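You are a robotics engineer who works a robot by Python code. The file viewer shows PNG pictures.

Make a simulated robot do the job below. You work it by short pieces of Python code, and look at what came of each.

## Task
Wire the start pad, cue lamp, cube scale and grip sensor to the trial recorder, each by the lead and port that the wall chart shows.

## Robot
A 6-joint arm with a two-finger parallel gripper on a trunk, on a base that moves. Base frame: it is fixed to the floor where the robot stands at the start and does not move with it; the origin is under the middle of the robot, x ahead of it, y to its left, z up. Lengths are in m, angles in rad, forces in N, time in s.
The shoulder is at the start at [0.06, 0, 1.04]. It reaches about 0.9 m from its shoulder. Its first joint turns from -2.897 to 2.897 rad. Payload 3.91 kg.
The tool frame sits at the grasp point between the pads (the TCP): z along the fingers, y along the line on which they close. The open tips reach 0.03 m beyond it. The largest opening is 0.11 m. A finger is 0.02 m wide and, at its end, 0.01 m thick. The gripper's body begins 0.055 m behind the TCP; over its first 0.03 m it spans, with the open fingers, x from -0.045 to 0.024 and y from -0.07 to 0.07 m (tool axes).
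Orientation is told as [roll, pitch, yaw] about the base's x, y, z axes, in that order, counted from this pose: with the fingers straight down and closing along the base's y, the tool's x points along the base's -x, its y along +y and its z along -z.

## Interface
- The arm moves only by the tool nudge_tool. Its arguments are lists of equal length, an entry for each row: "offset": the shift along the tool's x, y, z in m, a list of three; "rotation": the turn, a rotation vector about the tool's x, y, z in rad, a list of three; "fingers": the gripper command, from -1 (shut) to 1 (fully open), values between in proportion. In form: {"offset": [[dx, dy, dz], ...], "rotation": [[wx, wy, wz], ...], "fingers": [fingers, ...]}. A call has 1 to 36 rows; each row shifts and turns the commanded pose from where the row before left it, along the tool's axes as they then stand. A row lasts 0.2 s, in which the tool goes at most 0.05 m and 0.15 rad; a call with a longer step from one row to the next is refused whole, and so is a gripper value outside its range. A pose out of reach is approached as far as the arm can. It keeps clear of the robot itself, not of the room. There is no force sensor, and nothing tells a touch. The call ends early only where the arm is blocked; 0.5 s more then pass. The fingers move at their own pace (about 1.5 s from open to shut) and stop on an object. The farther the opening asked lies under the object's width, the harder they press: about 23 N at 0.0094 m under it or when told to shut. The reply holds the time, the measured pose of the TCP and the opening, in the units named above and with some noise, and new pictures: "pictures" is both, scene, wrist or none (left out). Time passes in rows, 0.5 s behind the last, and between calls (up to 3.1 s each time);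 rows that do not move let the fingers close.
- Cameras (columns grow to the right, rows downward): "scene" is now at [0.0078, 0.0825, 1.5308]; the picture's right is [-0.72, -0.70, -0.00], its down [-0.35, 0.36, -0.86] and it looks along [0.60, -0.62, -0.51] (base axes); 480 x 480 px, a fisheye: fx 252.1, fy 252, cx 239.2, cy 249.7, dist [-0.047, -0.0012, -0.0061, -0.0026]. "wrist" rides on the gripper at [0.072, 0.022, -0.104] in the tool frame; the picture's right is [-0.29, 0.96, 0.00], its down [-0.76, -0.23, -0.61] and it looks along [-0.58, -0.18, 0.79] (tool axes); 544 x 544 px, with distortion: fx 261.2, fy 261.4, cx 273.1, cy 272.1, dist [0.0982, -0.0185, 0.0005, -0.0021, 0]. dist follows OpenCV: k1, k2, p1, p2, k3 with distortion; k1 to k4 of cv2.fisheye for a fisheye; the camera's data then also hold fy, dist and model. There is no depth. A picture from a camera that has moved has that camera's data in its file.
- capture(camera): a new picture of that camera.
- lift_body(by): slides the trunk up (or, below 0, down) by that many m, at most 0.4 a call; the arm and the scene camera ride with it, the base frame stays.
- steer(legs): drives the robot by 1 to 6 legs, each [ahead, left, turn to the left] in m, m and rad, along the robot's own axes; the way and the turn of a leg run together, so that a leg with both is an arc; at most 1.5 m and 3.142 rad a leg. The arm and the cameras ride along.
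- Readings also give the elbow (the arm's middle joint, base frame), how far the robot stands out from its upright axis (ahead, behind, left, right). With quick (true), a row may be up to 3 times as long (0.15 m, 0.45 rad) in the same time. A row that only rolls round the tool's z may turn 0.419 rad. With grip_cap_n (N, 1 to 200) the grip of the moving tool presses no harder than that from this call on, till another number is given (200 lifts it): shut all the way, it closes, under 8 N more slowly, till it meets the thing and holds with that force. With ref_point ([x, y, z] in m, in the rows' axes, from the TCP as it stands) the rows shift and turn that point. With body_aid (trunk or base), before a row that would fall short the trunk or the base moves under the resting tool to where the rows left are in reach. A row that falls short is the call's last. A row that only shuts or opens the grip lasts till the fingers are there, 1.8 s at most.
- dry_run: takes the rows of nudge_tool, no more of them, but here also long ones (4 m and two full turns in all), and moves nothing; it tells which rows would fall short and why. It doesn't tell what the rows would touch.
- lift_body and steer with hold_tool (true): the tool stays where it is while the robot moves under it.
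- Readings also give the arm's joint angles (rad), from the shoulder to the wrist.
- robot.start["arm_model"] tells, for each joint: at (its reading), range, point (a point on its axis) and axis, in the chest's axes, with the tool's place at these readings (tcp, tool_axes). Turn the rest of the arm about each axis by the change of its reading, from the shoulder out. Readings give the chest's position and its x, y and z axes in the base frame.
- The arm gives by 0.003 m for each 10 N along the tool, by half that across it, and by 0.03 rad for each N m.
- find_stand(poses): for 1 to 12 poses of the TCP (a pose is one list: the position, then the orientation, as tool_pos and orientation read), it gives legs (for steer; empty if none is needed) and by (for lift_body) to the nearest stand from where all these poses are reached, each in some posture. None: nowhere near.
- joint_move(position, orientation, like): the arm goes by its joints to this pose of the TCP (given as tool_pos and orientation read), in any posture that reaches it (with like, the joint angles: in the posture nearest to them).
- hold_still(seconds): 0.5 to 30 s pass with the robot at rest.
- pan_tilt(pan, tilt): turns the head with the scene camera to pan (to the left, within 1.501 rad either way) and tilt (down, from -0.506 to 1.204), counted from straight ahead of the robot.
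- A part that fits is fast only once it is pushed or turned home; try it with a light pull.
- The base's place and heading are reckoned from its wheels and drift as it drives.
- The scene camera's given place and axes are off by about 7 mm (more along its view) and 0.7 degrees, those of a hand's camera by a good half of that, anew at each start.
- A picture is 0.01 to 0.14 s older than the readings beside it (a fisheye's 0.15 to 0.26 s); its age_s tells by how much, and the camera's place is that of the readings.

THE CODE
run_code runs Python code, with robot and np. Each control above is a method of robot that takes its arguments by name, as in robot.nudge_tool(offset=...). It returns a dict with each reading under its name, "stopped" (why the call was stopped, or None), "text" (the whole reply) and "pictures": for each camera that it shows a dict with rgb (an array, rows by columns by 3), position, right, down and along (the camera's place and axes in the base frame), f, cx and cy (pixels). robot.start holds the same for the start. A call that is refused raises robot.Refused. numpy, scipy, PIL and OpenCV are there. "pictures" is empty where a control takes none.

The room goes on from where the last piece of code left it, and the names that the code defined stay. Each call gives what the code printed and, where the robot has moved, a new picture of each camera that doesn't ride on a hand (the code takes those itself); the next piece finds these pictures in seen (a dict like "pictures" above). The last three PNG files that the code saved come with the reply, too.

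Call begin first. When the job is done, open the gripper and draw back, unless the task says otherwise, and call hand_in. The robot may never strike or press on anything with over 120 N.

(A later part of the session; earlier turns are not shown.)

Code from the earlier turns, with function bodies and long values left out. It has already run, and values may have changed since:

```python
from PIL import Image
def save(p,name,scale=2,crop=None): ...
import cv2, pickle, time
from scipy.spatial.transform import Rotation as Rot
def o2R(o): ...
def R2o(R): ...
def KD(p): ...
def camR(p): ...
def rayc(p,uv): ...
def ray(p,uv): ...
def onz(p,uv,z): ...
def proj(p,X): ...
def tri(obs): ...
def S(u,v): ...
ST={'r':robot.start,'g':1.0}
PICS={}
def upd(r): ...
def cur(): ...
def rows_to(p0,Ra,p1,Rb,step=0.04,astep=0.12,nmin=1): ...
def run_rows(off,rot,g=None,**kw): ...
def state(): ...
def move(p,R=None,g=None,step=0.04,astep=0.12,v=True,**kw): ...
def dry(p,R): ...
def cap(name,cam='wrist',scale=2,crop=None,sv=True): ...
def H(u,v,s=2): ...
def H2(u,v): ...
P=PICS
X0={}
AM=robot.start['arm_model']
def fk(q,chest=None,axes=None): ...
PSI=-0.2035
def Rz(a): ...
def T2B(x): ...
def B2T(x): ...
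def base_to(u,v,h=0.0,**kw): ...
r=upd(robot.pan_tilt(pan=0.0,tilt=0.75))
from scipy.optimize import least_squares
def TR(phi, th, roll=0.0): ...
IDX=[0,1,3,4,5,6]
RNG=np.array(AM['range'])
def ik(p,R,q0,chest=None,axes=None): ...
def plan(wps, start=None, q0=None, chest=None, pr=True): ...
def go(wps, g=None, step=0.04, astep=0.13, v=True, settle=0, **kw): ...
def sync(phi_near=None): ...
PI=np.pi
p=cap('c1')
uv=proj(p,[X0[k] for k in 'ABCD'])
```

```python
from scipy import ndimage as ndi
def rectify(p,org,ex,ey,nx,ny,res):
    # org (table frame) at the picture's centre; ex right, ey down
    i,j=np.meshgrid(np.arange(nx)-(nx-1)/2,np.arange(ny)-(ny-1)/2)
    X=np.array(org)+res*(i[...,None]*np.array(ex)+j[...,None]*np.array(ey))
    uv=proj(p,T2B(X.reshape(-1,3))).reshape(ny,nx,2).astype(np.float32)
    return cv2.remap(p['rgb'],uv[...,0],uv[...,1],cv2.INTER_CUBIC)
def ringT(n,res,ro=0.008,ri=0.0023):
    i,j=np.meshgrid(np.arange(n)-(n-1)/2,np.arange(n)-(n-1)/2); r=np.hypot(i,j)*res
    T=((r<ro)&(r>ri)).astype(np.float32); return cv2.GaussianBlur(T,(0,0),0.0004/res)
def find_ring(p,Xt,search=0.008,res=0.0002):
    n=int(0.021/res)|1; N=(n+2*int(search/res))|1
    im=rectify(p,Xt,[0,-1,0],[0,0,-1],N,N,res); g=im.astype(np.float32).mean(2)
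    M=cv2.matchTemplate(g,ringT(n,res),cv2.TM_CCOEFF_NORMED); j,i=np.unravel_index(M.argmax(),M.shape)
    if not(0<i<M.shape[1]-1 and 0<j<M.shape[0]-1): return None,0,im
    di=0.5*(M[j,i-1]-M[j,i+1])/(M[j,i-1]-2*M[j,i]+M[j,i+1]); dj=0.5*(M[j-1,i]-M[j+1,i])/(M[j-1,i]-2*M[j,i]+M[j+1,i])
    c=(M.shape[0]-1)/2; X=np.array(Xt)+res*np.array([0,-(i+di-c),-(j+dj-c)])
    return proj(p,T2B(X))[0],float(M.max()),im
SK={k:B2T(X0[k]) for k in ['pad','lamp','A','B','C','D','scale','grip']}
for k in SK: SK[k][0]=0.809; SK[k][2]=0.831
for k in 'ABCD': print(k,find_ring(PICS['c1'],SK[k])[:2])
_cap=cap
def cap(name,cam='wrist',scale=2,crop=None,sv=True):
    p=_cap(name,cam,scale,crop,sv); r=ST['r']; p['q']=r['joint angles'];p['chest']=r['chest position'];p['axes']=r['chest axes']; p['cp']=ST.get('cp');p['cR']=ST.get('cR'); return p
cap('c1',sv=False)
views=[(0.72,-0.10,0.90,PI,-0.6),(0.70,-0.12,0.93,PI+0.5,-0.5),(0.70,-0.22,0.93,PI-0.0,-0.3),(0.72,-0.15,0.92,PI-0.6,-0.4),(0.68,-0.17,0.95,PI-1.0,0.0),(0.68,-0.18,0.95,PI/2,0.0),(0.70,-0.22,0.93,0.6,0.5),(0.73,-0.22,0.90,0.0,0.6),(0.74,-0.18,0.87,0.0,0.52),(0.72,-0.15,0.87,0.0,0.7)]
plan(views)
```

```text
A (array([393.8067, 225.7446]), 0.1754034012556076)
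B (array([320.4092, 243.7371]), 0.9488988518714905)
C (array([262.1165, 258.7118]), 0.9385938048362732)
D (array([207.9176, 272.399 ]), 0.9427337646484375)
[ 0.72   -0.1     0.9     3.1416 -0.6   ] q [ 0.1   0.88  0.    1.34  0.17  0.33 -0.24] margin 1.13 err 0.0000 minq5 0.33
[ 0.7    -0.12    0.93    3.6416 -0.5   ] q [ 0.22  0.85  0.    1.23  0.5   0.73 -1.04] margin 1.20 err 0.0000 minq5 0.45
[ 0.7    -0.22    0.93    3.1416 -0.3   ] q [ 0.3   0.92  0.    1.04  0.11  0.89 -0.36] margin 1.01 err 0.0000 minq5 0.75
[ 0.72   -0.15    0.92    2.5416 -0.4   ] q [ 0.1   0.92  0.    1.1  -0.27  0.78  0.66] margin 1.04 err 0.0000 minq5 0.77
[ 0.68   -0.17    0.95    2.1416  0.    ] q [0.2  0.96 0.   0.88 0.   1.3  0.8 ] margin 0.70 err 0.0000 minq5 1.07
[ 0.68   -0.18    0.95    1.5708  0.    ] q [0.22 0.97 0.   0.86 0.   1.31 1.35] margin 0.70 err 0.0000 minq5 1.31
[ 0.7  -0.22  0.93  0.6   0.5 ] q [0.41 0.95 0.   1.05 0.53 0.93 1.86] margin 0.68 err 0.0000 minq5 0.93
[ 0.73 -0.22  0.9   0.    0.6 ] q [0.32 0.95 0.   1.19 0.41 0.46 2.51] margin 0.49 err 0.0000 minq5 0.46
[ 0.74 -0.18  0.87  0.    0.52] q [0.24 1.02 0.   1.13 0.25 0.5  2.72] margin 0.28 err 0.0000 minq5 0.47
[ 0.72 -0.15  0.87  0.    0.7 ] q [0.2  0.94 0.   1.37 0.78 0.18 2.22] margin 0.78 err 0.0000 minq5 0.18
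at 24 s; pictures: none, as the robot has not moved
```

```python
for i,w_ in enumerate(views):
    go(w_,settle=3)
    p=cap('c%d'%(i+2),sv=(i in (6,8,9)))
    print({k:round(find_ring(p,SK[k])[1],2) for k in SK})
```

```text
t 25.3 cmd [ 0.72   -0.1     0.9     3.1416 -0.6   ] err mm [-1.   1.5 -0.8] mrad [ 2. -1. -3.] open 0.1101 q [0.099, 0.874, 0.0, 1.346, 0.173, 0.326, -0.241]
{'pad': 0, 'lamp': 0.98, 'A': 0.95, 'B': 0.95, 'C': 0.45, 'D': 0.95, 'scale': 0.97, 'grip': 0}
t 26.8 cmd [ 0.7    -0.12    0.93    3.6416 -0.5   ] err mm [-0.9  0.4 -0.2] mrad [-3. -3. -2.] open 0.1101 q [0.222, 0.846, 0.0, 1.241, 0.494, 0.724, -1.04]
{'pad': 0.97, 'lamp': 0.98, 'A': 0.95, 'B': 0.95, 'C': 0.95, 'D': 0.94, 'scale': 0, 'grip': 0}
t 28.5 cmd [ 0.7    -0.22    0.93    3.1416 -0.3   ] err mm [-1.6 -1.1 -0.6] mrad [ 2. -1. -1.] open 0.1101 q [0.307, 0.918, 0.0, 1.051, 0.117, 0.888, -0.367]
{'pad': 0, 'lamp': 0, 'A': 0.36, 'B': 0.95, 'C': 0.95, 'D': 0.94, 'scale': 0, 'grip': 0.97}
t 30.2 cmd [ 0.72   -0.15    0.92    2.5416 -0.4   ] err mm [-1.8 -0.2  0.4] mrad [-5. -4.  2.] open 0.1101 q [0.099, 0.918, 0.0, 1.108, -0.274, 0.773, 0.661]
{'pad': 0, 'lamp': 0, 'A': 0.96, 'B': 0.95, 'C': 0.95, 'D': 0.94, 'scale': 0.95, 'grip': 0.29}
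t 31.9 cmd [ 0.68   -0.17    0.95    2.1416  0.    ] err mm [-2.4  0.5  1.4] mrad [-2. -1.  2.] open 0.1101 q [0.202, 0.953, 0.0, 0.885, -0.002, 1.299, 0.796]
{'pad': 0, 'lamp': 0, 'A': 0.96, 'B': 0.91, 'C': 0.68, 'D': 0.95, 'scale': 0, 'grip': 0}
t 33.6 cmd [ 0.68   -0.18    0.95    1.5708  0.    ] err mm [-1.7 -0.2  0.5] mrad [-3.  0. -2.] open 0.1101 q [0.22, 0.958, 0.0, 0.876, -0.002, 1.302, 1.353]
{'pad': 0, 'lamp': 0, 'A': 0, 'B': 0.95, 'C': 0.95, 'D': 0, 'scale': 0.19, 'grip': 0}
t 36.1 cmd [ 0.7  -0.22  0.93  0.6   0.5 ] err mm [ 0.4 -1.2  1.2] mrad [2. 4. 1.] open 0.1101 q [0.408, 0.942, 0.0, 1.054, 0.527, 0.935, 1.861]
{'pad': 0, 'lamp': 0, 'A': 0.94, 'B': 0.94, 'C': 0.94, 'D': 0.94, 'scale': 0, 'grip': 0}
t 37.8 cmd [ 0.73 -0.22  0.9   0.    0.6 ] err mm [-0.7 -0.   1.1] mrad [-2.  1. -0.] open 0.1101 q [0.318, 0.948, 0.0, 1.189, 0.407, 0.463, 2.508]
{'pad': 0, 'lamp': 0, 'A': 0.94, 'B': 0.93, 'C': 0.94, 'D': 0.93, 'scale': 0.44, 'grip': 0}
t 38.9 cmd [ 0.74 -0.18  0.87  0.    0.52] err mm [-0.9 -0.8  1.3] mrad [ 0. -2.  4.] open 0.1101 q [0.237, 1.009, 0.0, 1.14, 0.25, 0.494, 2.714]
{'pad': 0, 'lamp': 0, 'A': 0.93, 'B': 0.93, 'C': 0.92, 'D': 0.92, 'scale': 0, 'grip': 0}
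t 40.0 cmd [ 0.72 -0.15  0.87  0.    0.7 ] err mm [-0.9 -0.2  1.7] mrad [-0.  3.  4.] open 0.1101 q [0.202, 0.937, 0.0, 1.377, 0.759, 0.19, 2.234]
{'pad': 0, 'lamp': 0.9, 'A': 0.95, 'B': 0.94, 'C': 0.94, 'D': 0.94, 'scale': 0, 'grip': 0}
at 40 s; pictures: scene, c8.png, c10.png, c11.png
```

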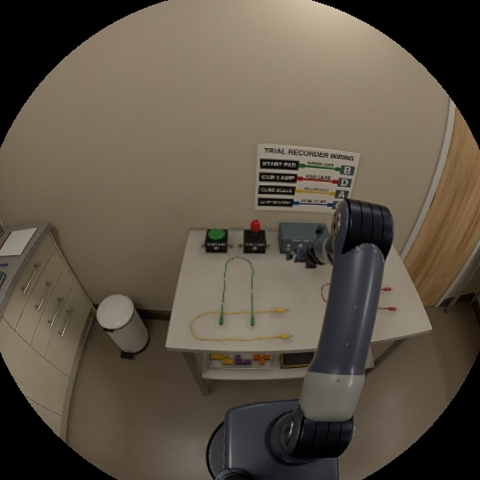

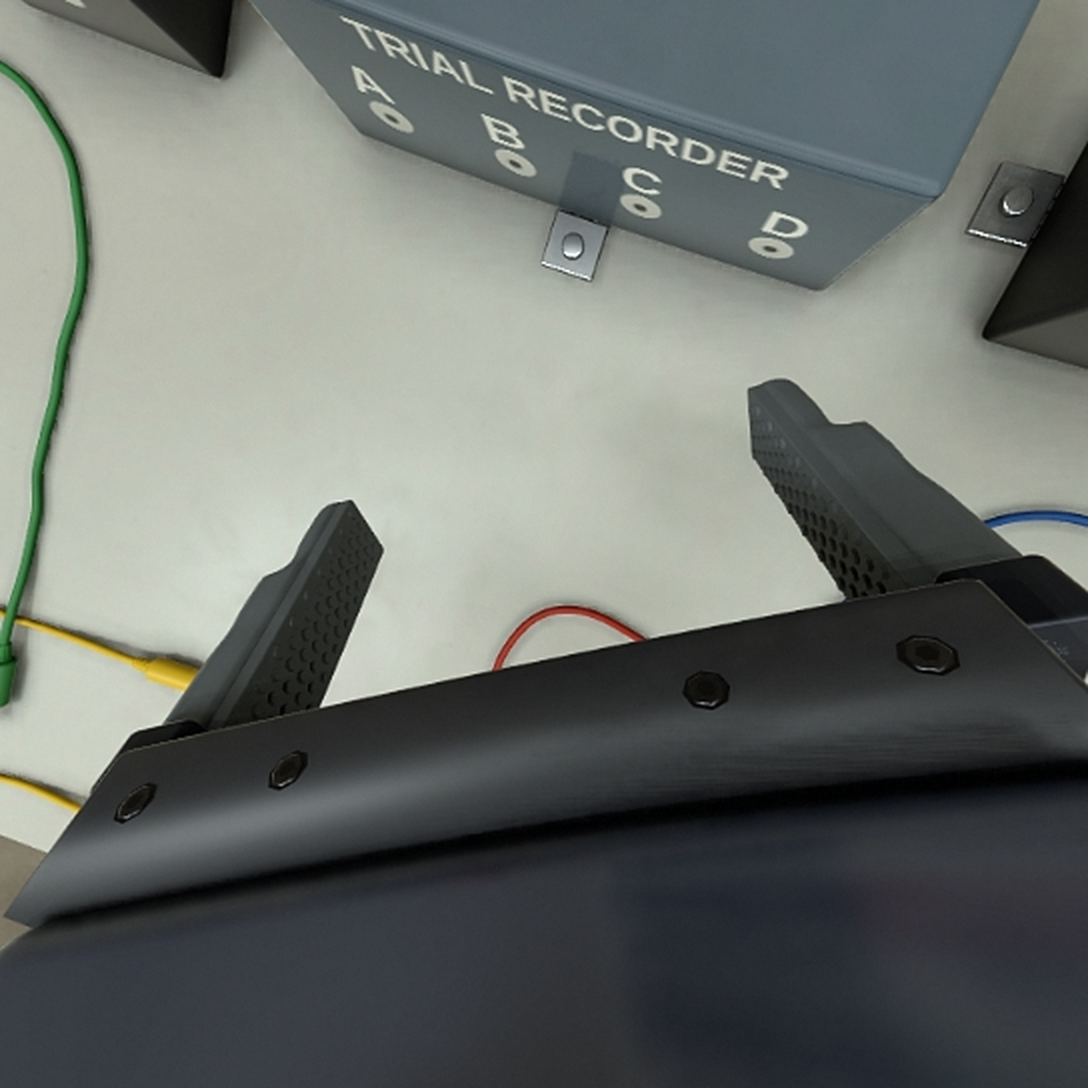

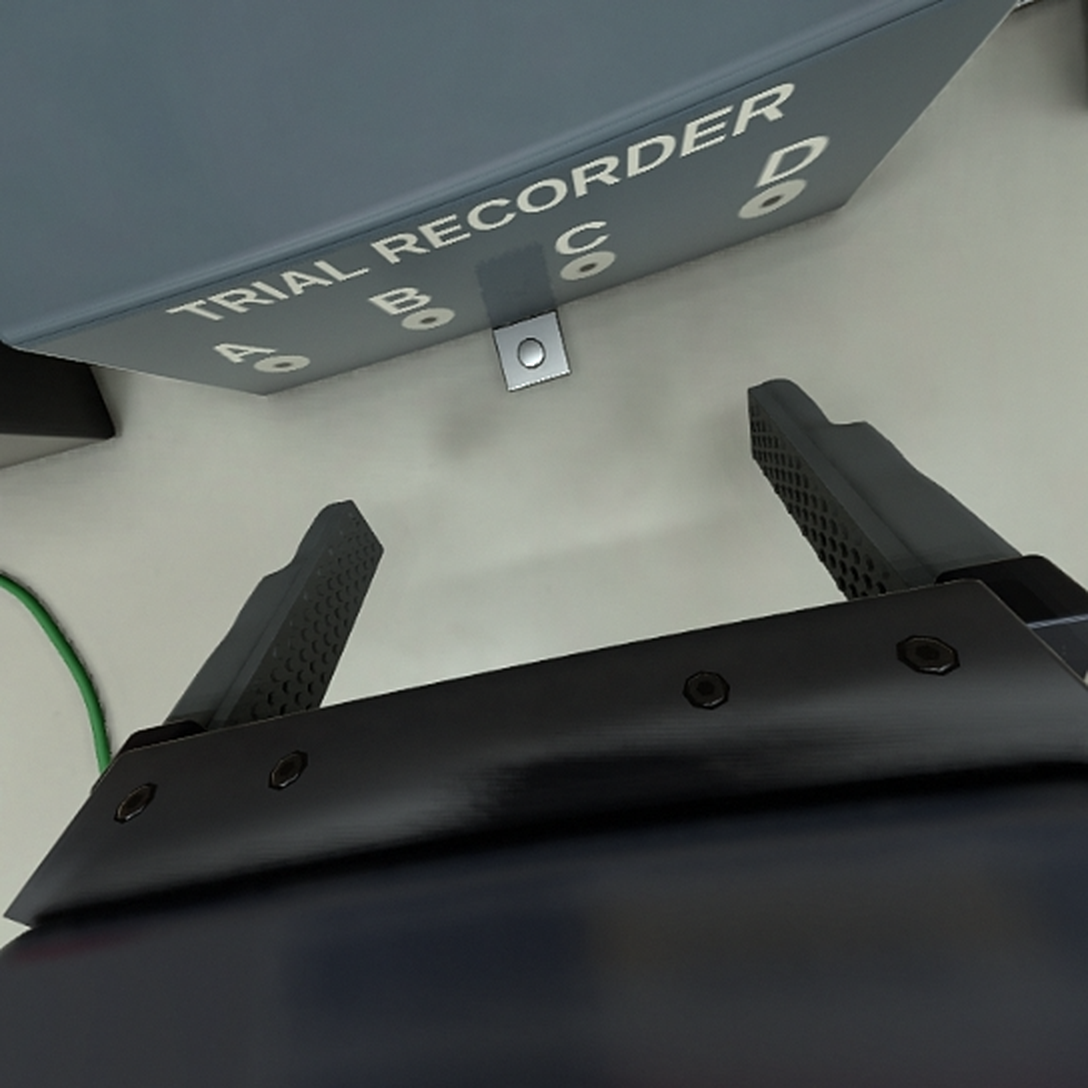

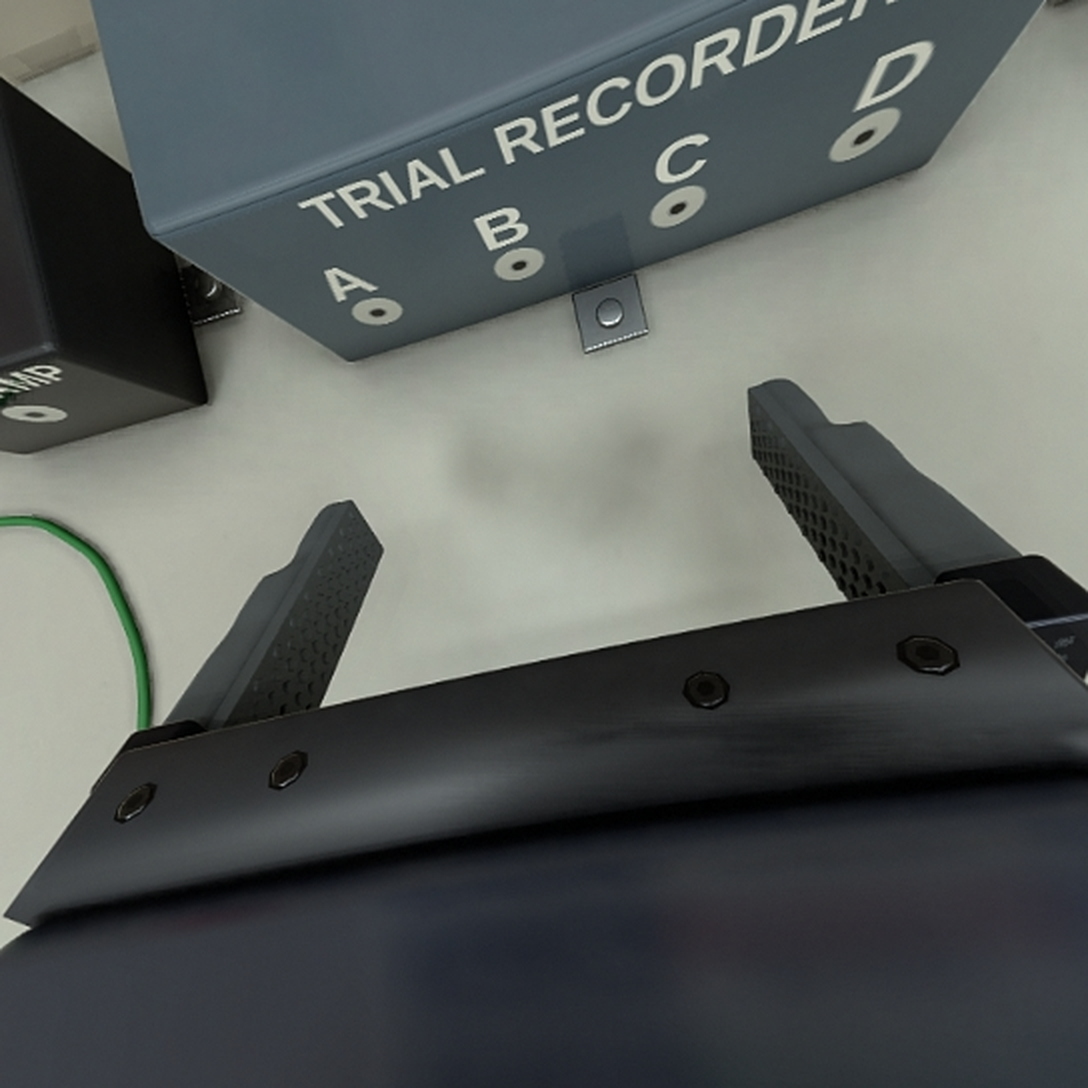

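```python
names=['c%d'%i for i in range(1,12)]
OBS=[]
for n in names:
    for k in SK:
        uv,sc_,_=find_ring(PICS[n],SK[k])
        if sc_>0.92: OBS.append((n,k,uv))
keys=sorted(set(k for _,k,_ in OBS if sum(1 for o in OBS if o[1]==k)>1)); OBS=[o for o in OBS if o[1] in keys]
allp=[PICS[n] for n in names+['w1','w2','w3','w4']]
tc0=np.mean([p['tR'].T@(p['position']-p['tp']) for p in allp],0); Rc0=Rot.from_matrix([p['tR'].T@camR(p) for p in allp]).mean().as_matrix()
print(tc0,Rc0)
def toolpose(p,src):
    if src=='cam': R=camR(p)@Rc0.T; R=Rot.from_matrix(R).as_matrix(); return p['position']-R@tc0,R
    if src=='tool': return p['tp'],p['tR']
    if src=='cmd': return p['cp'],p['cR']
    if src=='fk': return fk(p['q'],p['chest'],p['axes'])
def withcam(p,t,R,he):
    d=dict(p); Rc=R@Rc0@Rot.from_rotvec(he[3:6]).as_matrix(); d['position']=t+R@(tc0+he[:3]); d['right'],d['down'],d['along']=Rc.T; return d
SOL={}
for src in ['cam','tool','cmd','fk']:
    TP={n:toolpose(PICS[n],src) for n in names}
    def f(x):
        cams={n:withcam(PICS[n],*TP[n],x[:6]) for n in names}
        return np.concatenate([proj(cams[n],T2B(x[6+3*keys.index(k):9+3*keys.index(k)]))[0]-uv for n,k,uv in OBS])
    s=least_squares(f,np.r_[np.zeros(6),np.concatenate([SK[k] for k in keys])]); SOL[src]=s.x
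    print(src,'rms px',np.sqrt(np.mean(s.fun**2)),'he',s.x[:6]); print({k:s.x[6+3*i:9+3*i].round(4).tolist() for i,k in enumerate(keys)})
```

```text
[ 0.0722  0.0217 -0.1057] [[-0.2902 -0.7597 -0.582 ]
 [ 0.957  -0.2308 -0.1759]
 [-0.0006 -0.608   0.794 ]]
cam rms px 0.5236328783771831 he [ 0.0012  0.002   0.0043 -0.0089 -0.0061  0.0015]
{'A': [0.8098, -0.1044, 0.8311], 'B': [0.8095, -0.1546, 0.8311], 'C': [0.809, -0.2047, 0.8316], 'D': [0.8088, -0.2548, 0.8315], 'lamp': [0.8095, 0.0303, 0.8311], 'scale': [0.8124, -0.3976, 0.8288]}
tool rms px 0.5577683853399289 he [ 0.0036 -0.0003  0.0043 -0.0157  0.0054  0.0049]
{'A': [0.8099, -0.104, 0.8301], 'B': [0.8096, -0.1542, 0.8306], 'C': [0.8096, -0.2046, 0.8307], 'D': [0.8096, -0.2551, 0.8306], 'lamp': [0.8163, 0.0356, 0.8277], 'scale': [0.8092, -0.39, 0.8305]}
cmd rms px 0.5071102069639135 he [ 0.0019 -0.0004  0.0058 -0.0099  0.0023  0.0087]
{'A': [0.8107, -0.1049, 0.8297], 'B': [0.8104, -0.1543, 0.8296], 'C': [0.8102, -0.2042, 0.8293], 'D': [0.8094, -0.2542, 0.8296], 'lamp': [0.8108, 0.0298, 0.8312], 'scale': [0.8085, -0.3881, 0.8292]}
fk rms px 0.555896483973622 he [ 0.0004  0.0025  0.0063 -0.0077 -0.0097  0.0066]
{'A': [0.8101, -0.1047, 0.8301], 'B': [0.8096, -0.1549, 0.8301], 'C': [0.809, -0.2048, 0.8304], 'D': [0.8083, -0.2548, 0.8302], 'lamp': [0.813, 0.0312, 0.8293], 'scale': [0.8075, -0.3918, 0.8289]}
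at 40 s; pictures: none, as the robot has not moved
```

```python
for n in names:
    p=PICS[n]; t0,Ra=toolpose(p,'tool')
    print(n,*[ (s,(B2T(toolpose(p,s)[0]-t0)*1000).round(1),(B2T(Rot.from_matrix(toolpose(p,s)[1]@Ra.T).as_rotvec())*1000).round(0)) for s in ['cam','cmd','fk']])
def fused(p,srcs=('cam','tool','fk','cmd')):
    L=[toolpose(p,s) for s in srcs]; return np.mean([l[0] for l in L],0),Rot.from_matrix([l[1] for l in L]).mean().as_matrix()
for srcs in [('cam','tool'),('cam','tool','fk'),('cam','tool','cmd'),('cam','tool','fk','cmd')]:
    TP={n:fused(PICS[n],srcs) for n in names}
    def f(x):
        cams={n:withcam(PICS[n],*TP[n],x[:6]) for n in names}
        return np.concatenate([proj(cams[n],T2B(x[6+3*keys.index(k):9+3*keys.index(k)]))[0]-uv for n,k,uv in OBS])
    s=least_squares(f,np.r_[np.zeros(6),np.concatenate([SK[k] for k in keys])]); SOL[srcs]=s.x
    print(srcs,'rms px',np.sqrt(np.mean(s.fun**2)),'he',s.x[:6]); print({k:s.x[6+3*i:9+3*i].round(4).tolist() for i,k in enumerate(keys)})
    c=withcam(PICS['c1'],np.zeros(3),np.eye(3),s.x[:6])
    print(onz(c,[H(352,501),H(383,549),H(749,388),H(752,457)],0.03))
save(PICS['c11'],'f1.png',10,(140,235,210,300)); save(PICS['c11'],'f2.png',10,(360,175,430,245))
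```

```text
c1 ('cam', array([-0.5, -1.8,  0.3]), array([-0., -1., -3.])) ('cmd', array([ 0.1,  0.3, -0.6]), array([-3., -1., -2.])) ('fk', array([-0.8, -1.5,  0.1]), array([-1., -1., -2.]))
c2 ('cam', array([ 0.2, -0.8, -0.3]), array([-2., -1.,  0.])) ('cmd', array([ 1. , -1.5,  0.8]), array([-2.,  1.,  3.])) ('fk', array([-1.2, -1.1,  0.6]), array([-1., -0., -0.]))
c3 ('cam', array([-0.6,  1.2,  1.3]), array([0., 1., 0.])) ('cmd', array([ 0.9, -0.4,  0.2]), array([3., 3., 2.])) ('fk', array([-0.4,  0.1,  1.6]), array([-1.,  1.,  1.]))
c4 ('cam', array([-0.5, -0.4,  1.2]), array([-1.,  1.,  1.])) ('cmd', array([1.6, 1.1, 0.6]), array([-2.,  1.,  1.])) ('fk', array([-0.3,  0.1,  1.1]), array([-1.,  1.,  1.]))
c5 ('cam', array([ 1.1, -0.5,  0.9]), array([ 0., -0.,  2.])) ('cmd', array([ 1.8,  0.2, -0.4]), array([ 5.,  4., -2.])) ('fk', array([0.4, 0.2, 0.7]), array([ 0., -0.,  3.]))
c6 ('cam', array([ 2.1, -0.1, -0.4]), array([-1., -2., -1.])) ('cmd', array([ 2.4, -0.5, -1.4]), array([ 2.,  1., -2.])) ('fk', array([1.4, 0.3, 0.4]), array([-2., -2.,  1.]))
c7 ('cam', array([ 0.3, -0. ,  0.7]), array([ 1., -1.,  1.])) ('cmd', array([ 1.7,  0.2, -0.5]), array([ 3., -0.,  2.])) ('fk', array([0.3, 0.1, 1.2]), array([-1., -4.,  1.]))
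c8 ('cam', array([-0.5,  1. ,  0.1]), array([-3.,  0.,  1.])) ('cmd', array([-0.4,  1.2, -1.2]), array([-2., -4., -1.])) ('fk', array([-1.1,  1. ,  0.4]), array([-3., -1., -0.]))
c9 ('cam', array([0.7, 0.4, 0. ]), array([2., 1., 2.])) ('cmd', array([ 0.7,  0. , -1.1]), array([ 2., -1.,  0.])) ('fk', array([-0.7,  0.3, -0.1]), array([2., 2., 2.]))
c10 ('cam', array([ 0.7,  0.9, -0. ]), array([-1., -1., -3.])) ('cmd', array([ 0.9,  0.8, -1.3]), array([-0.,  2., -4.])) ('fk', array([-0.2,  0.8,  0.8]), array([-1., -1., -3.]))
c11 ('cam', array([ 0.6, -0.7, -0.7]), array([ 1., -0., -2.])) ('cmd', array([ 0.9,  0.2, -1.7]), array([ 0., -3., -4.])) ('fk', array([0. , 0.4, 0.9]), array([-1., -1., -1.]))
('cam', 'tool') rms px 0.3389667361701223 he [ 0.0024  0.0009  0.0043 -0.0123 -0.0004  0.0031]
{'A': [0.8098, -0.1042, 0.8306], 'B': [0.8095, -0.1544, 0.8308], 'C': [0.8093, -0.2046, 0.8312], 'D': [0.8092, -0.2549, 0.831], 'lamp': [0.8129, 0.0329, 0.8294], 'scale': [0.8108, -0.3938, 0.8297]}
[[ 0.0085 -0.0575  0.03  ]
 [-0.0105 -0.0576  0.03  ]
 [ 0.0092  0.0569  0.03  ]
 [-0.0113  0.0566  0.03  ]]
('cam', 'tool', 'fk') rms px 0.3551214881438844 he [ 0.0017  0.0014  0.005  -0.0108 -0.0035  0.0042]
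{'A': [0.8099, -0.1044, 0.8305], 'B': [0.8095, -0.1546, 0.8306], 'C': [0.8092, -0.2047, 0.8309], 'D': [0.8089, -0.2549, 0.8308], 'lamp': [0.8129, 0.0324, 0.8293], 'scale': [0.8097, -0.3931, 0.8294]}
[[ 0.0087 -0.0568  0.03  ]
 [-0.0102 -0.0569  0.03  ]
 [ 0.0091  0.0569  0.03  ]
 [-0.0112  0.0565  0.03  ]]
('cam', 'tool', 'cmd') rms px 0.29979517007306017 he [ 0.0022  0.0004  0.0048 -0.0115  0.0005  0.005 ]
{'A': [0.8101, -0.1044, 0.8303], 'B': [0.8098, -0.1544, 0.8304], 'C': [0.8096, -0.2045, 0.8306], 'D': [0.8092, -0.2547, 0.8306], 'lamp': [0.8122, 0.0319, 0.83], 'scale': [0.81, -0.3919, 0.8295]}
[[ 0.0088 -0.0573  0.03  ]
 [-0.0101 -0.0574  0.03  ]
 [ 0.0093  0.0565  0.03  ]
 [-0.0111  0.0562  0.03  ]]
('cam', 'tool', 'fk', 'cmd') rms px 0.31158304550213206 he [ 0.0018  0.001   0.0052 -0.0105 -0.002   0.0054]
{'A': [0.8101, -0.1045, 0.8303], 'B': [0.8097, -0.1545, 0.8304], 'C': [0.8094, -0.2046, 0.8305], 'D': [0.809, -0.2547, 0.8305], 'lamp': [0.8124, 0.0317, 0.8298], 'scale': [0.8094, -0.3918, 0.8294]}
[[ 0.0088 -0.0569  0.03  ]
 [-0.0099 -0.057   0.03  ]
 [ 0.0092  0.0566  0.03  ]
 [-0.0111  0.0562  0.03  ]]
at 40 s; pictures: f1.png, f2.png
```

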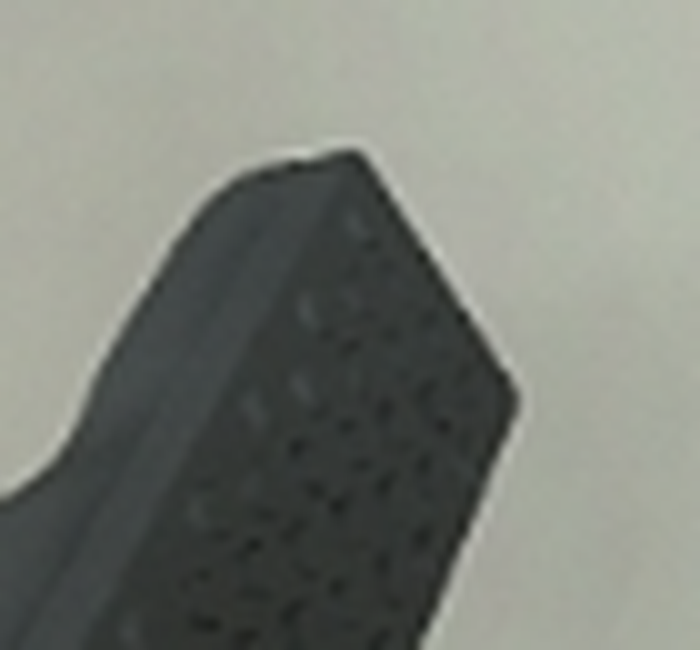

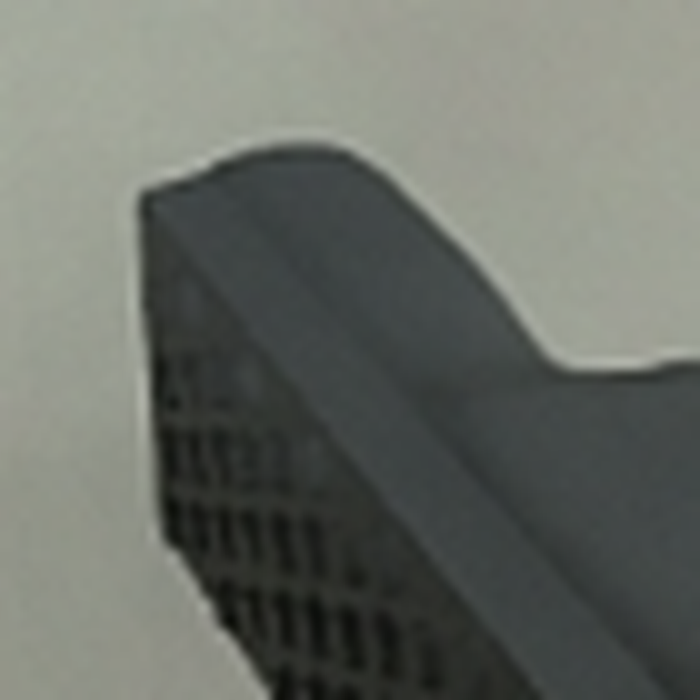

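```python
FC=[((140+35.8-.5,235+14.9-.5),( 1,-1)),((140+51.9-.5,235+40.0-.5),(-1,-1)),((360+14.2-.5,175+19.2-.5),(1,1)),((360+16.3-.5,175+53.8-.5),(-1,1))]
TP={n:fused(PICS[n]) for n in names}
nk=len(keys)
def f(x):
    he=x[:6]; pts=x[6:6+3*nk].reshape(-1,3); d=x[6+3*nk:-2].reshape(-1,6); zt,hw=x[-2:]
    cams={n:withcam(PICS[n],TP[n][0]+d[i,:3],Rot.from_rotvec(d[i,3:]).as_matrix()@TP[n][1],he) for i,n in enumerate(names)}
    r1=np.concatenate([proj(cams[n],T2B(pts[keys.index(k)]))[0]-uv for n,k,uv in OBS])/0.12
    c=withcam(PICS['c1'],np.zeros(3),np.eye(3),he)
    r2=np.concatenate([proj(c,[sx*hw,sy*0.055,zt])[0]-np.array(uv) for uv,(sx,sy) in FC])/0.6
    A_=pts[:4]; r3=np.r_[(np.linalg.norm(np.diff(A_,axis=0),axis=1)-0.05)/0.0002]
    return np.r_[r1,r2,r3,(d[:,:3]/0.0004).ravel(),(d[:,3:]/0.001).ravel()]
s=least_squares(f,np.r_[SOL[('cam','tool','fk','cmd')],np.zeros(6*len(names)),0.027,0.01],x_scale=1e-3)
cov=np.linalg.inv(s.jac.T@s.jac); sd=np.sqrt(np.diag(cov))
print('chi',np.sqrt(np.mean(s.fun**2)),'he',s.x[:6],sd[:6],'tip',s.x[-2:],sd[-2:]); print(s.x[6:6+3*nk].reshape(-1,3))
HE=s.x[:6].copy()
for i,k in enumerate(keys): SK[k]=s.x[6+3*i:9+3*i].copy()
def fix(p,srcs=('cam','tool','fk','cmd')):
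    t,R=fused(p,srcs); d=withcam(p,t,R,HE); d['ft']=t;d['fR']=R; return d
CT=withcam(PICS['c1'],np.zeros(3),np.eye(3),HE); print(CT['position'])
sc=seen['scene']
print(B2T(onz(sc,[(130,358),(62,442),(75,290),(207,395)],0.0)))
go([(0.62,-0.1,1.0,0.3,0.3),(0.50,0.0,1.05,PI,0.0)])
r=upd(robot.pan_tilt(pan=0.7,tilt=0.9))
```

```text
chi 0.39395345424015255 he [ 0.0001  0.0008  0.0051 -0.0051 -0.0035  0.0031] [0.0003 0.0003 0.0006 0.0013 0.0016 0.0016] tip [0.0272 0.0098] [0.0006 0.0002]
[[ 0.8095 -0.1047  0.8307]
 [ 0.8092 -0.1546  0.8307]
 [ 0.8088 -0.2045  0.8308]
 [ 0.8086 -0.2544  0.8307]
 [ 0.8103  0.03    0.8308]
 [ 0.8075 -0.3886  0.8308]]
[ 0.0723  0.0226 -0.1005]
[[ 0.6152  0.8333  0.    ]
 [-0.2151  1.2924  0.    ]
 [ 1.1516  1.5577 -0.    ]
 [ 0.4141  0.294   0.    ]]
t 46.4 cmd [0.5    0.     1.05   3.1416 0.    ] err mm [-0.1  0.4  0.3] mrad [ 0. -2.  3.] open 0.1101 q [-0.117, 0.353, 0.0, 1.541, 0.002, 1.244, 0.117]
at 48 s; pictures: scene
```

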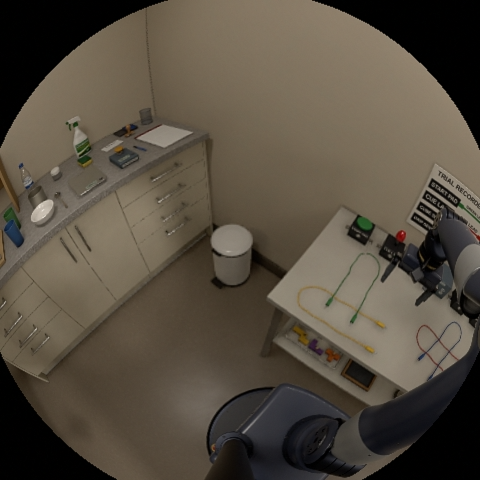

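```python
def rebase(u,v,dz=0):
    # carry the commanded pose along with the base
    def fr(r):
        x,y,th=r['robot x, y, heading']; return np.array([x,y,r['chest position'][2]]),Rz(th)
    r=base_to(u,v)
    if abs(dz)>1e-3: upd(robot.lift_body(by=dz))
    upd(robot.hold_still(seconds=0.5)); sync()
rebase(0.035,0.31,-0.06)
r=upd(robot.pan_tilt(pan=-0.3,tilt=0.8))
state()
TH=0.55
plan([(0.72,0.19,0.92,PI,-0.5),(0.52,0.16,0.95,PI,TH),(0.49,0.16,0.83,PI,TH),(0.50,0.16,0.95,PI,TH),(0.6,0.22,0.95,PI/2,TH),(0.70,0.19,0.87,0,TH),(0.77,0.19,0.85,0,TH)])
```

```text
t 50.4 pos [0.5647, 0.2558, 1.0517] ori [0.0, -0.002, -0.202] open 0.1101 q [-0.119, 0.354, 0.0, 1.543, 0.002, 1.244, 0.117] base [0.0996, 0.3047, -0.207] chest z 1.0409
base in table frame [0.036  0.3185 0.    ] -0.003500000000000003
sync [ 0.5001  0.3644  0.9914  3.1431 -0.002 ]
t 53.9 pos [0.5634, 0.2558, 0.9914] ori [0.0, -0.002, -0.202] open 0.1101 q [-0.119, 0.353, 0.0, 1.541, 0.002, 1.244, 0.119] base [0.0995, 0.3047, -0.207] chest z 0.9804
[ 0.72    0.19    0.92    3.1416 -0.5   ] q [ 0.24  0.8   0.    1.16  0.18  0.7  -0.34] margin 0.87 err 0.0000 minq5 0.70
[0.52   0.16   0.95   3.1416 0.55  ] q [ 0.29  0.8   0.    1.07 -0.15  1.79 -0.28] margin 0.21 err 0.0000 minq5 0.91
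[0.49   0.16   0.83   3.1416 0.55  ] q [ 0.3   0.91  0.    1.28 -0.16  1.47 -0.25] margin 0.32 err 0.0000 minq5 1.47
[0.5    0.16   0.95   3.1416 0.55  ] q [ 0.3   0.75  0.    1.16 -0.16  1.76 -0.28] margin 0.25 err 0.0000 minq5 1.56
[0.6    0.22   0.95   1.5708 0.55  ] q [0.39 0.78 0.   1.12 0.51 1.48 1.08] margin 0.18 err 0.0000 minq5 1.48
[0.7  0.19 0.87 0.   0.55] q [0.25 0.82 0.   1.32 0.28 0.48 2.67] margin 0.33 err 0.0000 minq5 0.48
[0.77 0.19 0.85 0.   0.55] q [0.22 1.01 0.   1.02 0.21 0.58 2.78] margin 0.22 err 0.0000 minq5 0.53
at 54 s; pictures: scene
```

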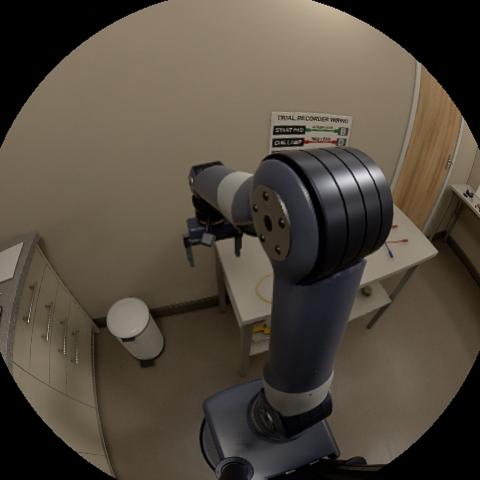

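```python
def look(name,w_=None,sv=True,k=0.35,scale=2,crop=None,**kw):
    if w_ is not None: go(w_,settle=3,**kw)
    p=cap(name,sv=sv,scale=scale,crop=crop); t,R=fused(p,('cam','tool','fk'))
    if k>0:
        ST['cp']=ST['cp']+k*(t-ST['cp']); ST['cR']=Rot.from_rotvec(k*Rot.from_matrix(R@ST['cR'].T).as_rotvec()).as_matrix()@ST['cR']
        p['cp']=ST['cp'];p['cR']=ST['cR']; F[name]=fix(p)
    else: F[name]=fix(p,('cam','tool','fk'))
    return F[name]
F={}
def locate(k,ns,search=0.02,guess=None):
    X=np.array(SK[k] if guess is None else guess)
    for it in range(2):
        o=[]
        for n in ns:
            uv,s_,_=find_ring(F[n],X,search if it==0 else 0.006,0.0004 if it==0 else 0.0002)
            if s_>0.88: o.append((F[n],uv))
        if len(o)<2: print(k,'seen in',len(o)); return None
        Xb,res=tri(o); X=B2T(Xb)
    print(k,X,'n',len(o),np.array(res).round(1).tolist()); return X
vs=[(0.70,0.25,0.93,PI,-0.5),(0.73,0.18,0.885,PI,-0.55),(0.72,0.10,0.92,PI,-0.4),(0.70,0.15,0.96,PI,-0.1)]
for i,w_ in enumerate(vs): look('a%d'%i,w_,sv=(i==1))
ns=['a%d'%i for i in range(4)]
for k in ['pad','lamp','A','B']: locate(k,ns)
look('g0',(0.50,0.13,0.93,PI,0.2))
look('g1',(0.50,0.165,0.90,PI,TH))
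```

```text
t 56.0 cmd [ 0.7     0.25    0.93    3.1416 -0.5   ] err mm [ 0.2 -0.2 -2.7] mrad [ 1. -1.  4.] open 0.1101 q [0.131, 0.716, 0.0, 1.279, 0.106, 0.653, -0.201]
t 57.6 cmd [ 0.73    0.18    0.885   3.1416 -0.55  ] err mm [ 0.3  0.  -1.1] mrad [ 1. -2. -3.] open 0.1101 q [0.253, 0.864, 0.0, 1.175, 0.243, 0.581, -0.419]
t 58.9 cmd [ 0.72    0.1     0.92    3.1416 -0.4   ] err mm [-0.3 -1.4 -0.5] mrad [ 1. -2. -0.] open 0.1101 q [0.38, 0.908, 0.0, 0.932, 0.182, 0.937, -0.459]
t 60.2 cmd [ 0.7     0.15    0.96    3.1416 -0.1   ] err mm [ 1.3 -0.9  0.6] mrad [-2. -3. -3.] open 0.1101 q [0.276, 0.925, 0.0, 0.726, 0.028, 1.391, -0.279]
pad [0.8121 0.1845 0.8308] n 3 [[-0.0, -0.4], [-0.5, 0.4], [0.4, 0.1]]
lamp [0.811  0.03   0.8308] n 4 [[0.1, -0.5], [-0.3, 0.4], [-0.2, 0.3], [0.4, -0.1]]
A [ 0.81   -0.1042  0.8307] n 2 [[-0.4, 0.2], [0.4, -0.1]]
B [ 0.8101 -0.1545  0.8304] n 2 [[-0.5, 0.2], [0.4, -0.1]]
t 62.1 cmd [0.5    0.13   0.93   3.1416 0.2   ] err mm [0.9 0.8 0.8] mrad [-2.  1.  1.] open 0.1101 q [0.394, 0.614, 0.0, 1.367, -0.079, 1.346, -0.37]
t 63.4 cmd [0.5    0.165  0.9    3.1416 0.55  ] err mm [-0.2  0.7 -0.2] mrad [3. 2. 2.] open 0.1101 q [0.286, 0.812, 0.0, 1.218, -0.147, 1.644, -0.258]
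at 63 s; pictures: scene, a1.png, g0.png, g1.png
```

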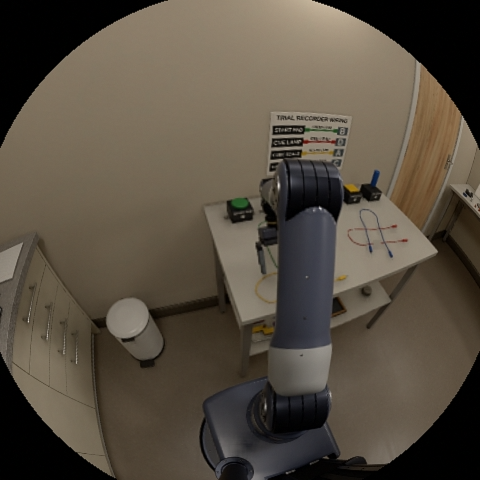

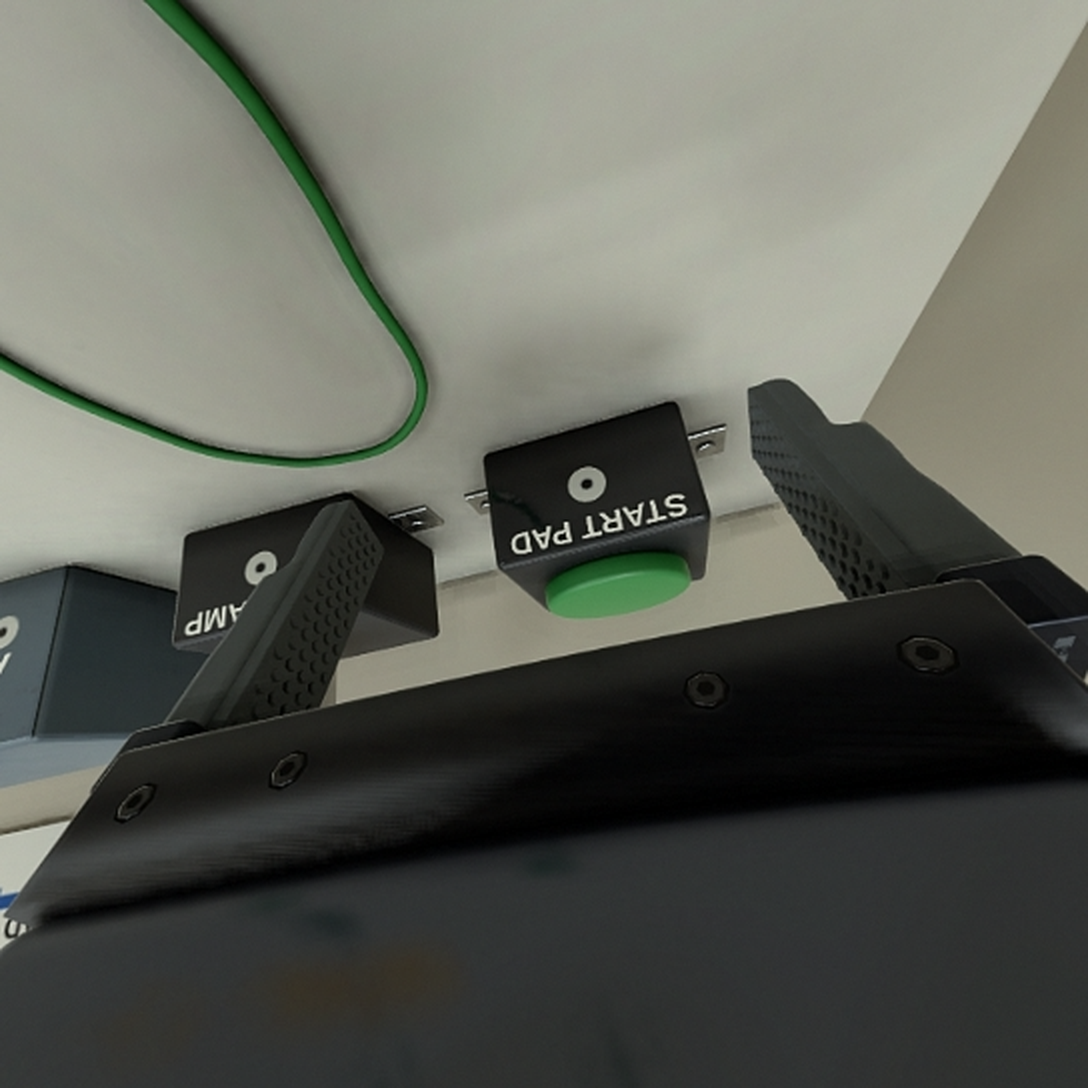

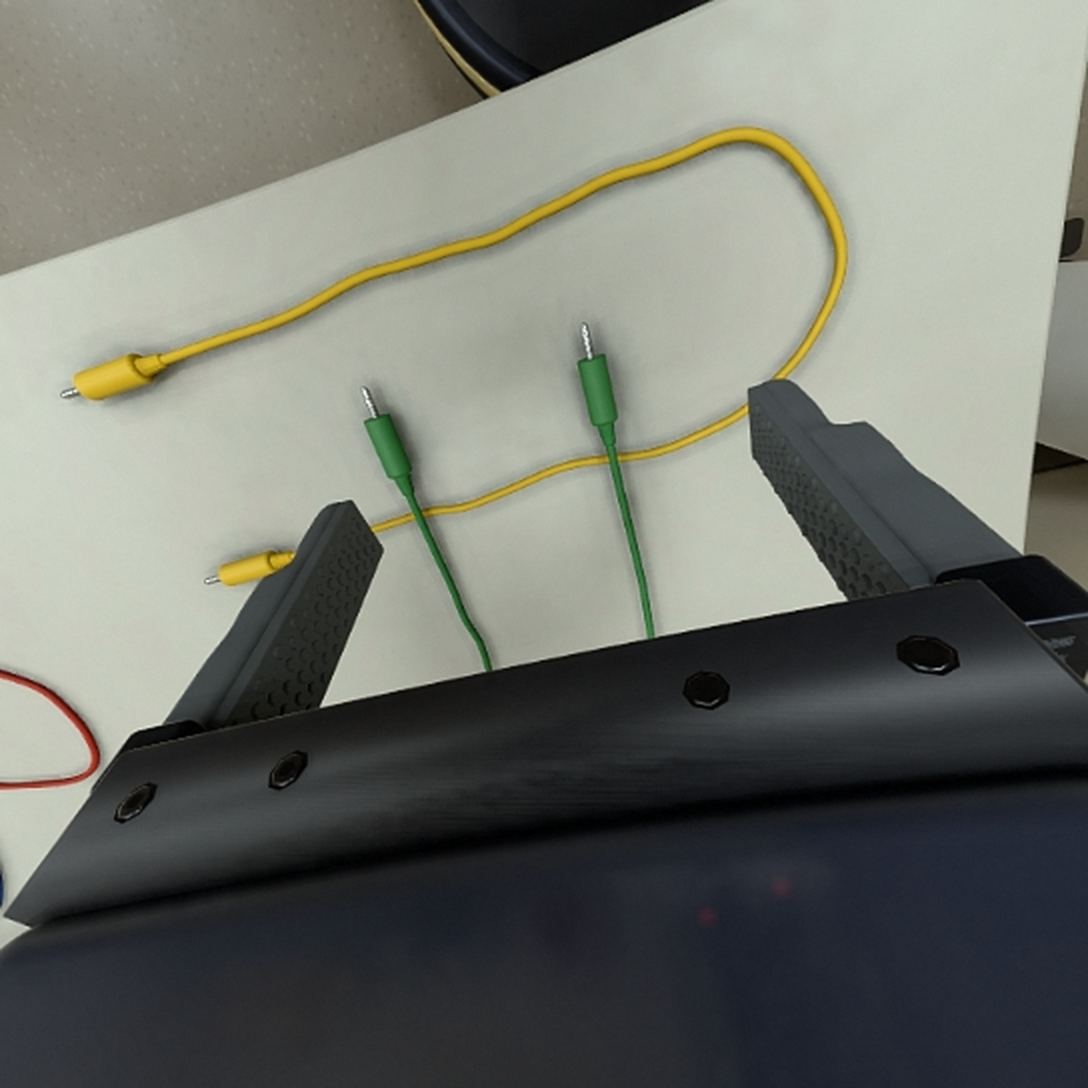

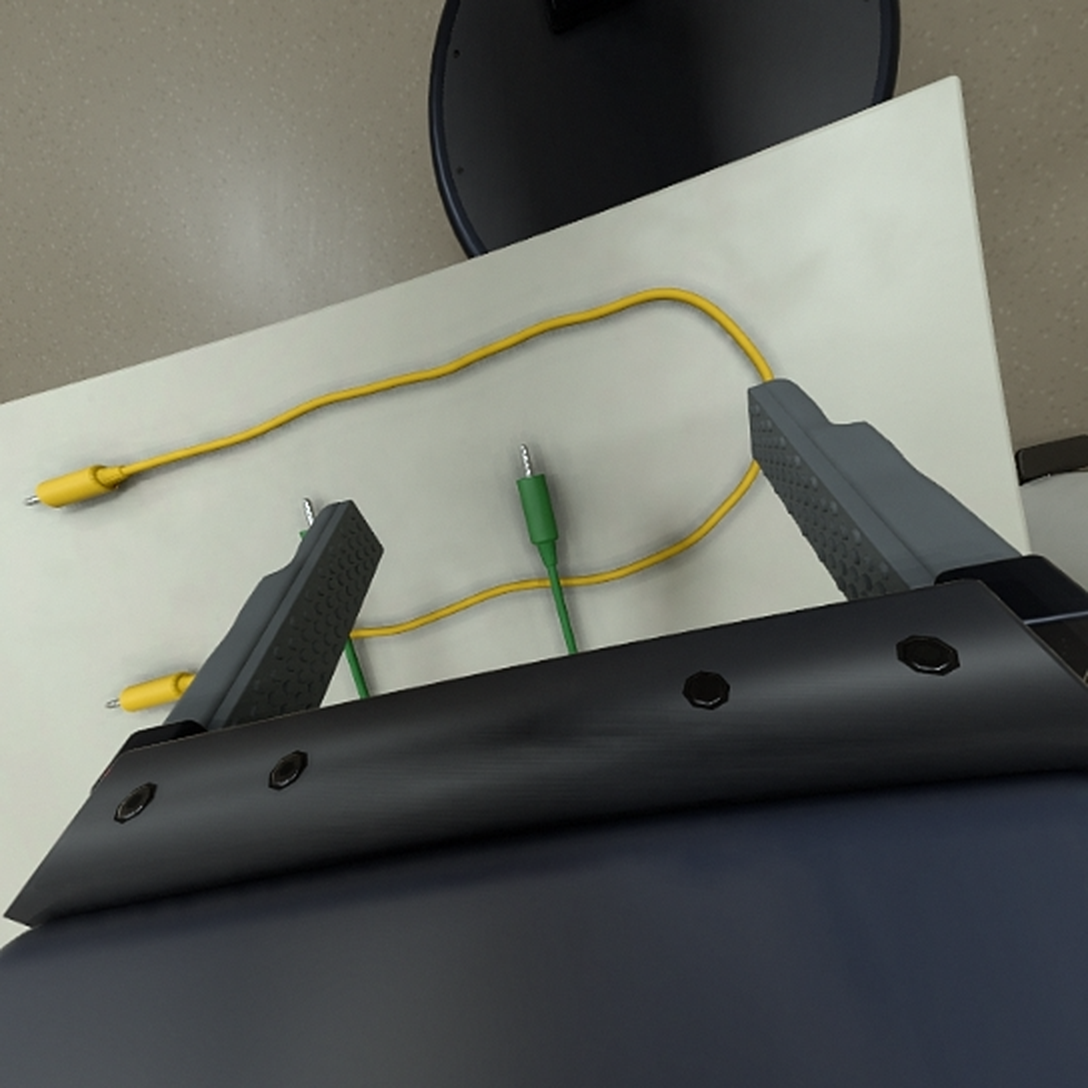

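```python
SK['pad']=np.array([0.8119,0.1845,0.8308])
look('g2',(0.485,0.16,0.865,PI-1.2,-0.2),sv=False)
look('g3',(0.485,0.13,0.865,PI+1.2,-0.2),sv=False)
look('g4',(0.49,0.145,0.865,PI,0.0),sv=False)
look('g5',(0.51,0.15,0.86,PI,TH),sv=False)
def crop_at(p,Xt,h=45,s=5):
    u,v=proj(p,T2B(Xt))[0]; u=int(round(u));v=int(round(v))
    return Image.fromarray(p['rgb']).crop((u-h,v-h,u+h,v+h)).resize((2*h*s,2*h*s),Image.BICUBIC)
def sheet(ims,name,nc=3):
    w,h=ims[0].size; nr=(len(ims)+nc-1)//nc; S_=Image.new('RGB',(w*min(nc,len(ims)),h*nr))
    for i,im in enumerate(ims): S_.paste(im,((i%nc)*w,(i//nc)*h))
    S_.save(name)
Xg,_=tri([(F['g0'],H(592,358)),(F['g1'],H(531,478))]); Xg=B2T(Xg); print(Xg)
Xg=B2T(onz(F['g1'],[H(536,510)],0.808)[0]); print(Xg)
sheet([crop_at(F['g%d'%i],Xg,50,5) for i in range(6)],'sheet.png')
```

```text
t 66.7 cmd [ 0.485   0.16    0.865   1.9416 -0.2   ] err mm [-1.1 -0.1  0.6] mrad [ 4. -6. -0.] open 0.1101 q [0.305, 0.525, 0.0, 1.759, -0.225, 0.738, 1.054]
t 71.2 cmd [ 0.485   0.13    0.865   4.3416 -0.2   ] err mm [ 0.2 -1.8 -1. ] mrad [-2.  1. -4.] open 0.1101 q [0.539, 0.62, 0.0, 1.602, 0.237, 0.967, -1.874]
t 73.9 cmd [0.49   0.145  0.865  3.1416 0.    ] err mm [-0.2 -1.5  1. ] mrad [-1.  4. -0.] open 0.1101 q [0.41, 0.597, 0.0, 1.621, -0.002, 0.925, -0.408]
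t 75.6 cmd [0.51   0.15   0.86   3.1416 0.55  ] err mm [ 0.2 -0.1 -1. ] mrad [ 2. -3. -1.] open 0.1101 q [0.309, 0.908, 0.0, 1.18, -0.157, 1.581, -0.267]
[0.4805 0.1489 0.8053]
[0.494 0.148 0.808]
at 76 s; pictures: scene, sheet.png
```

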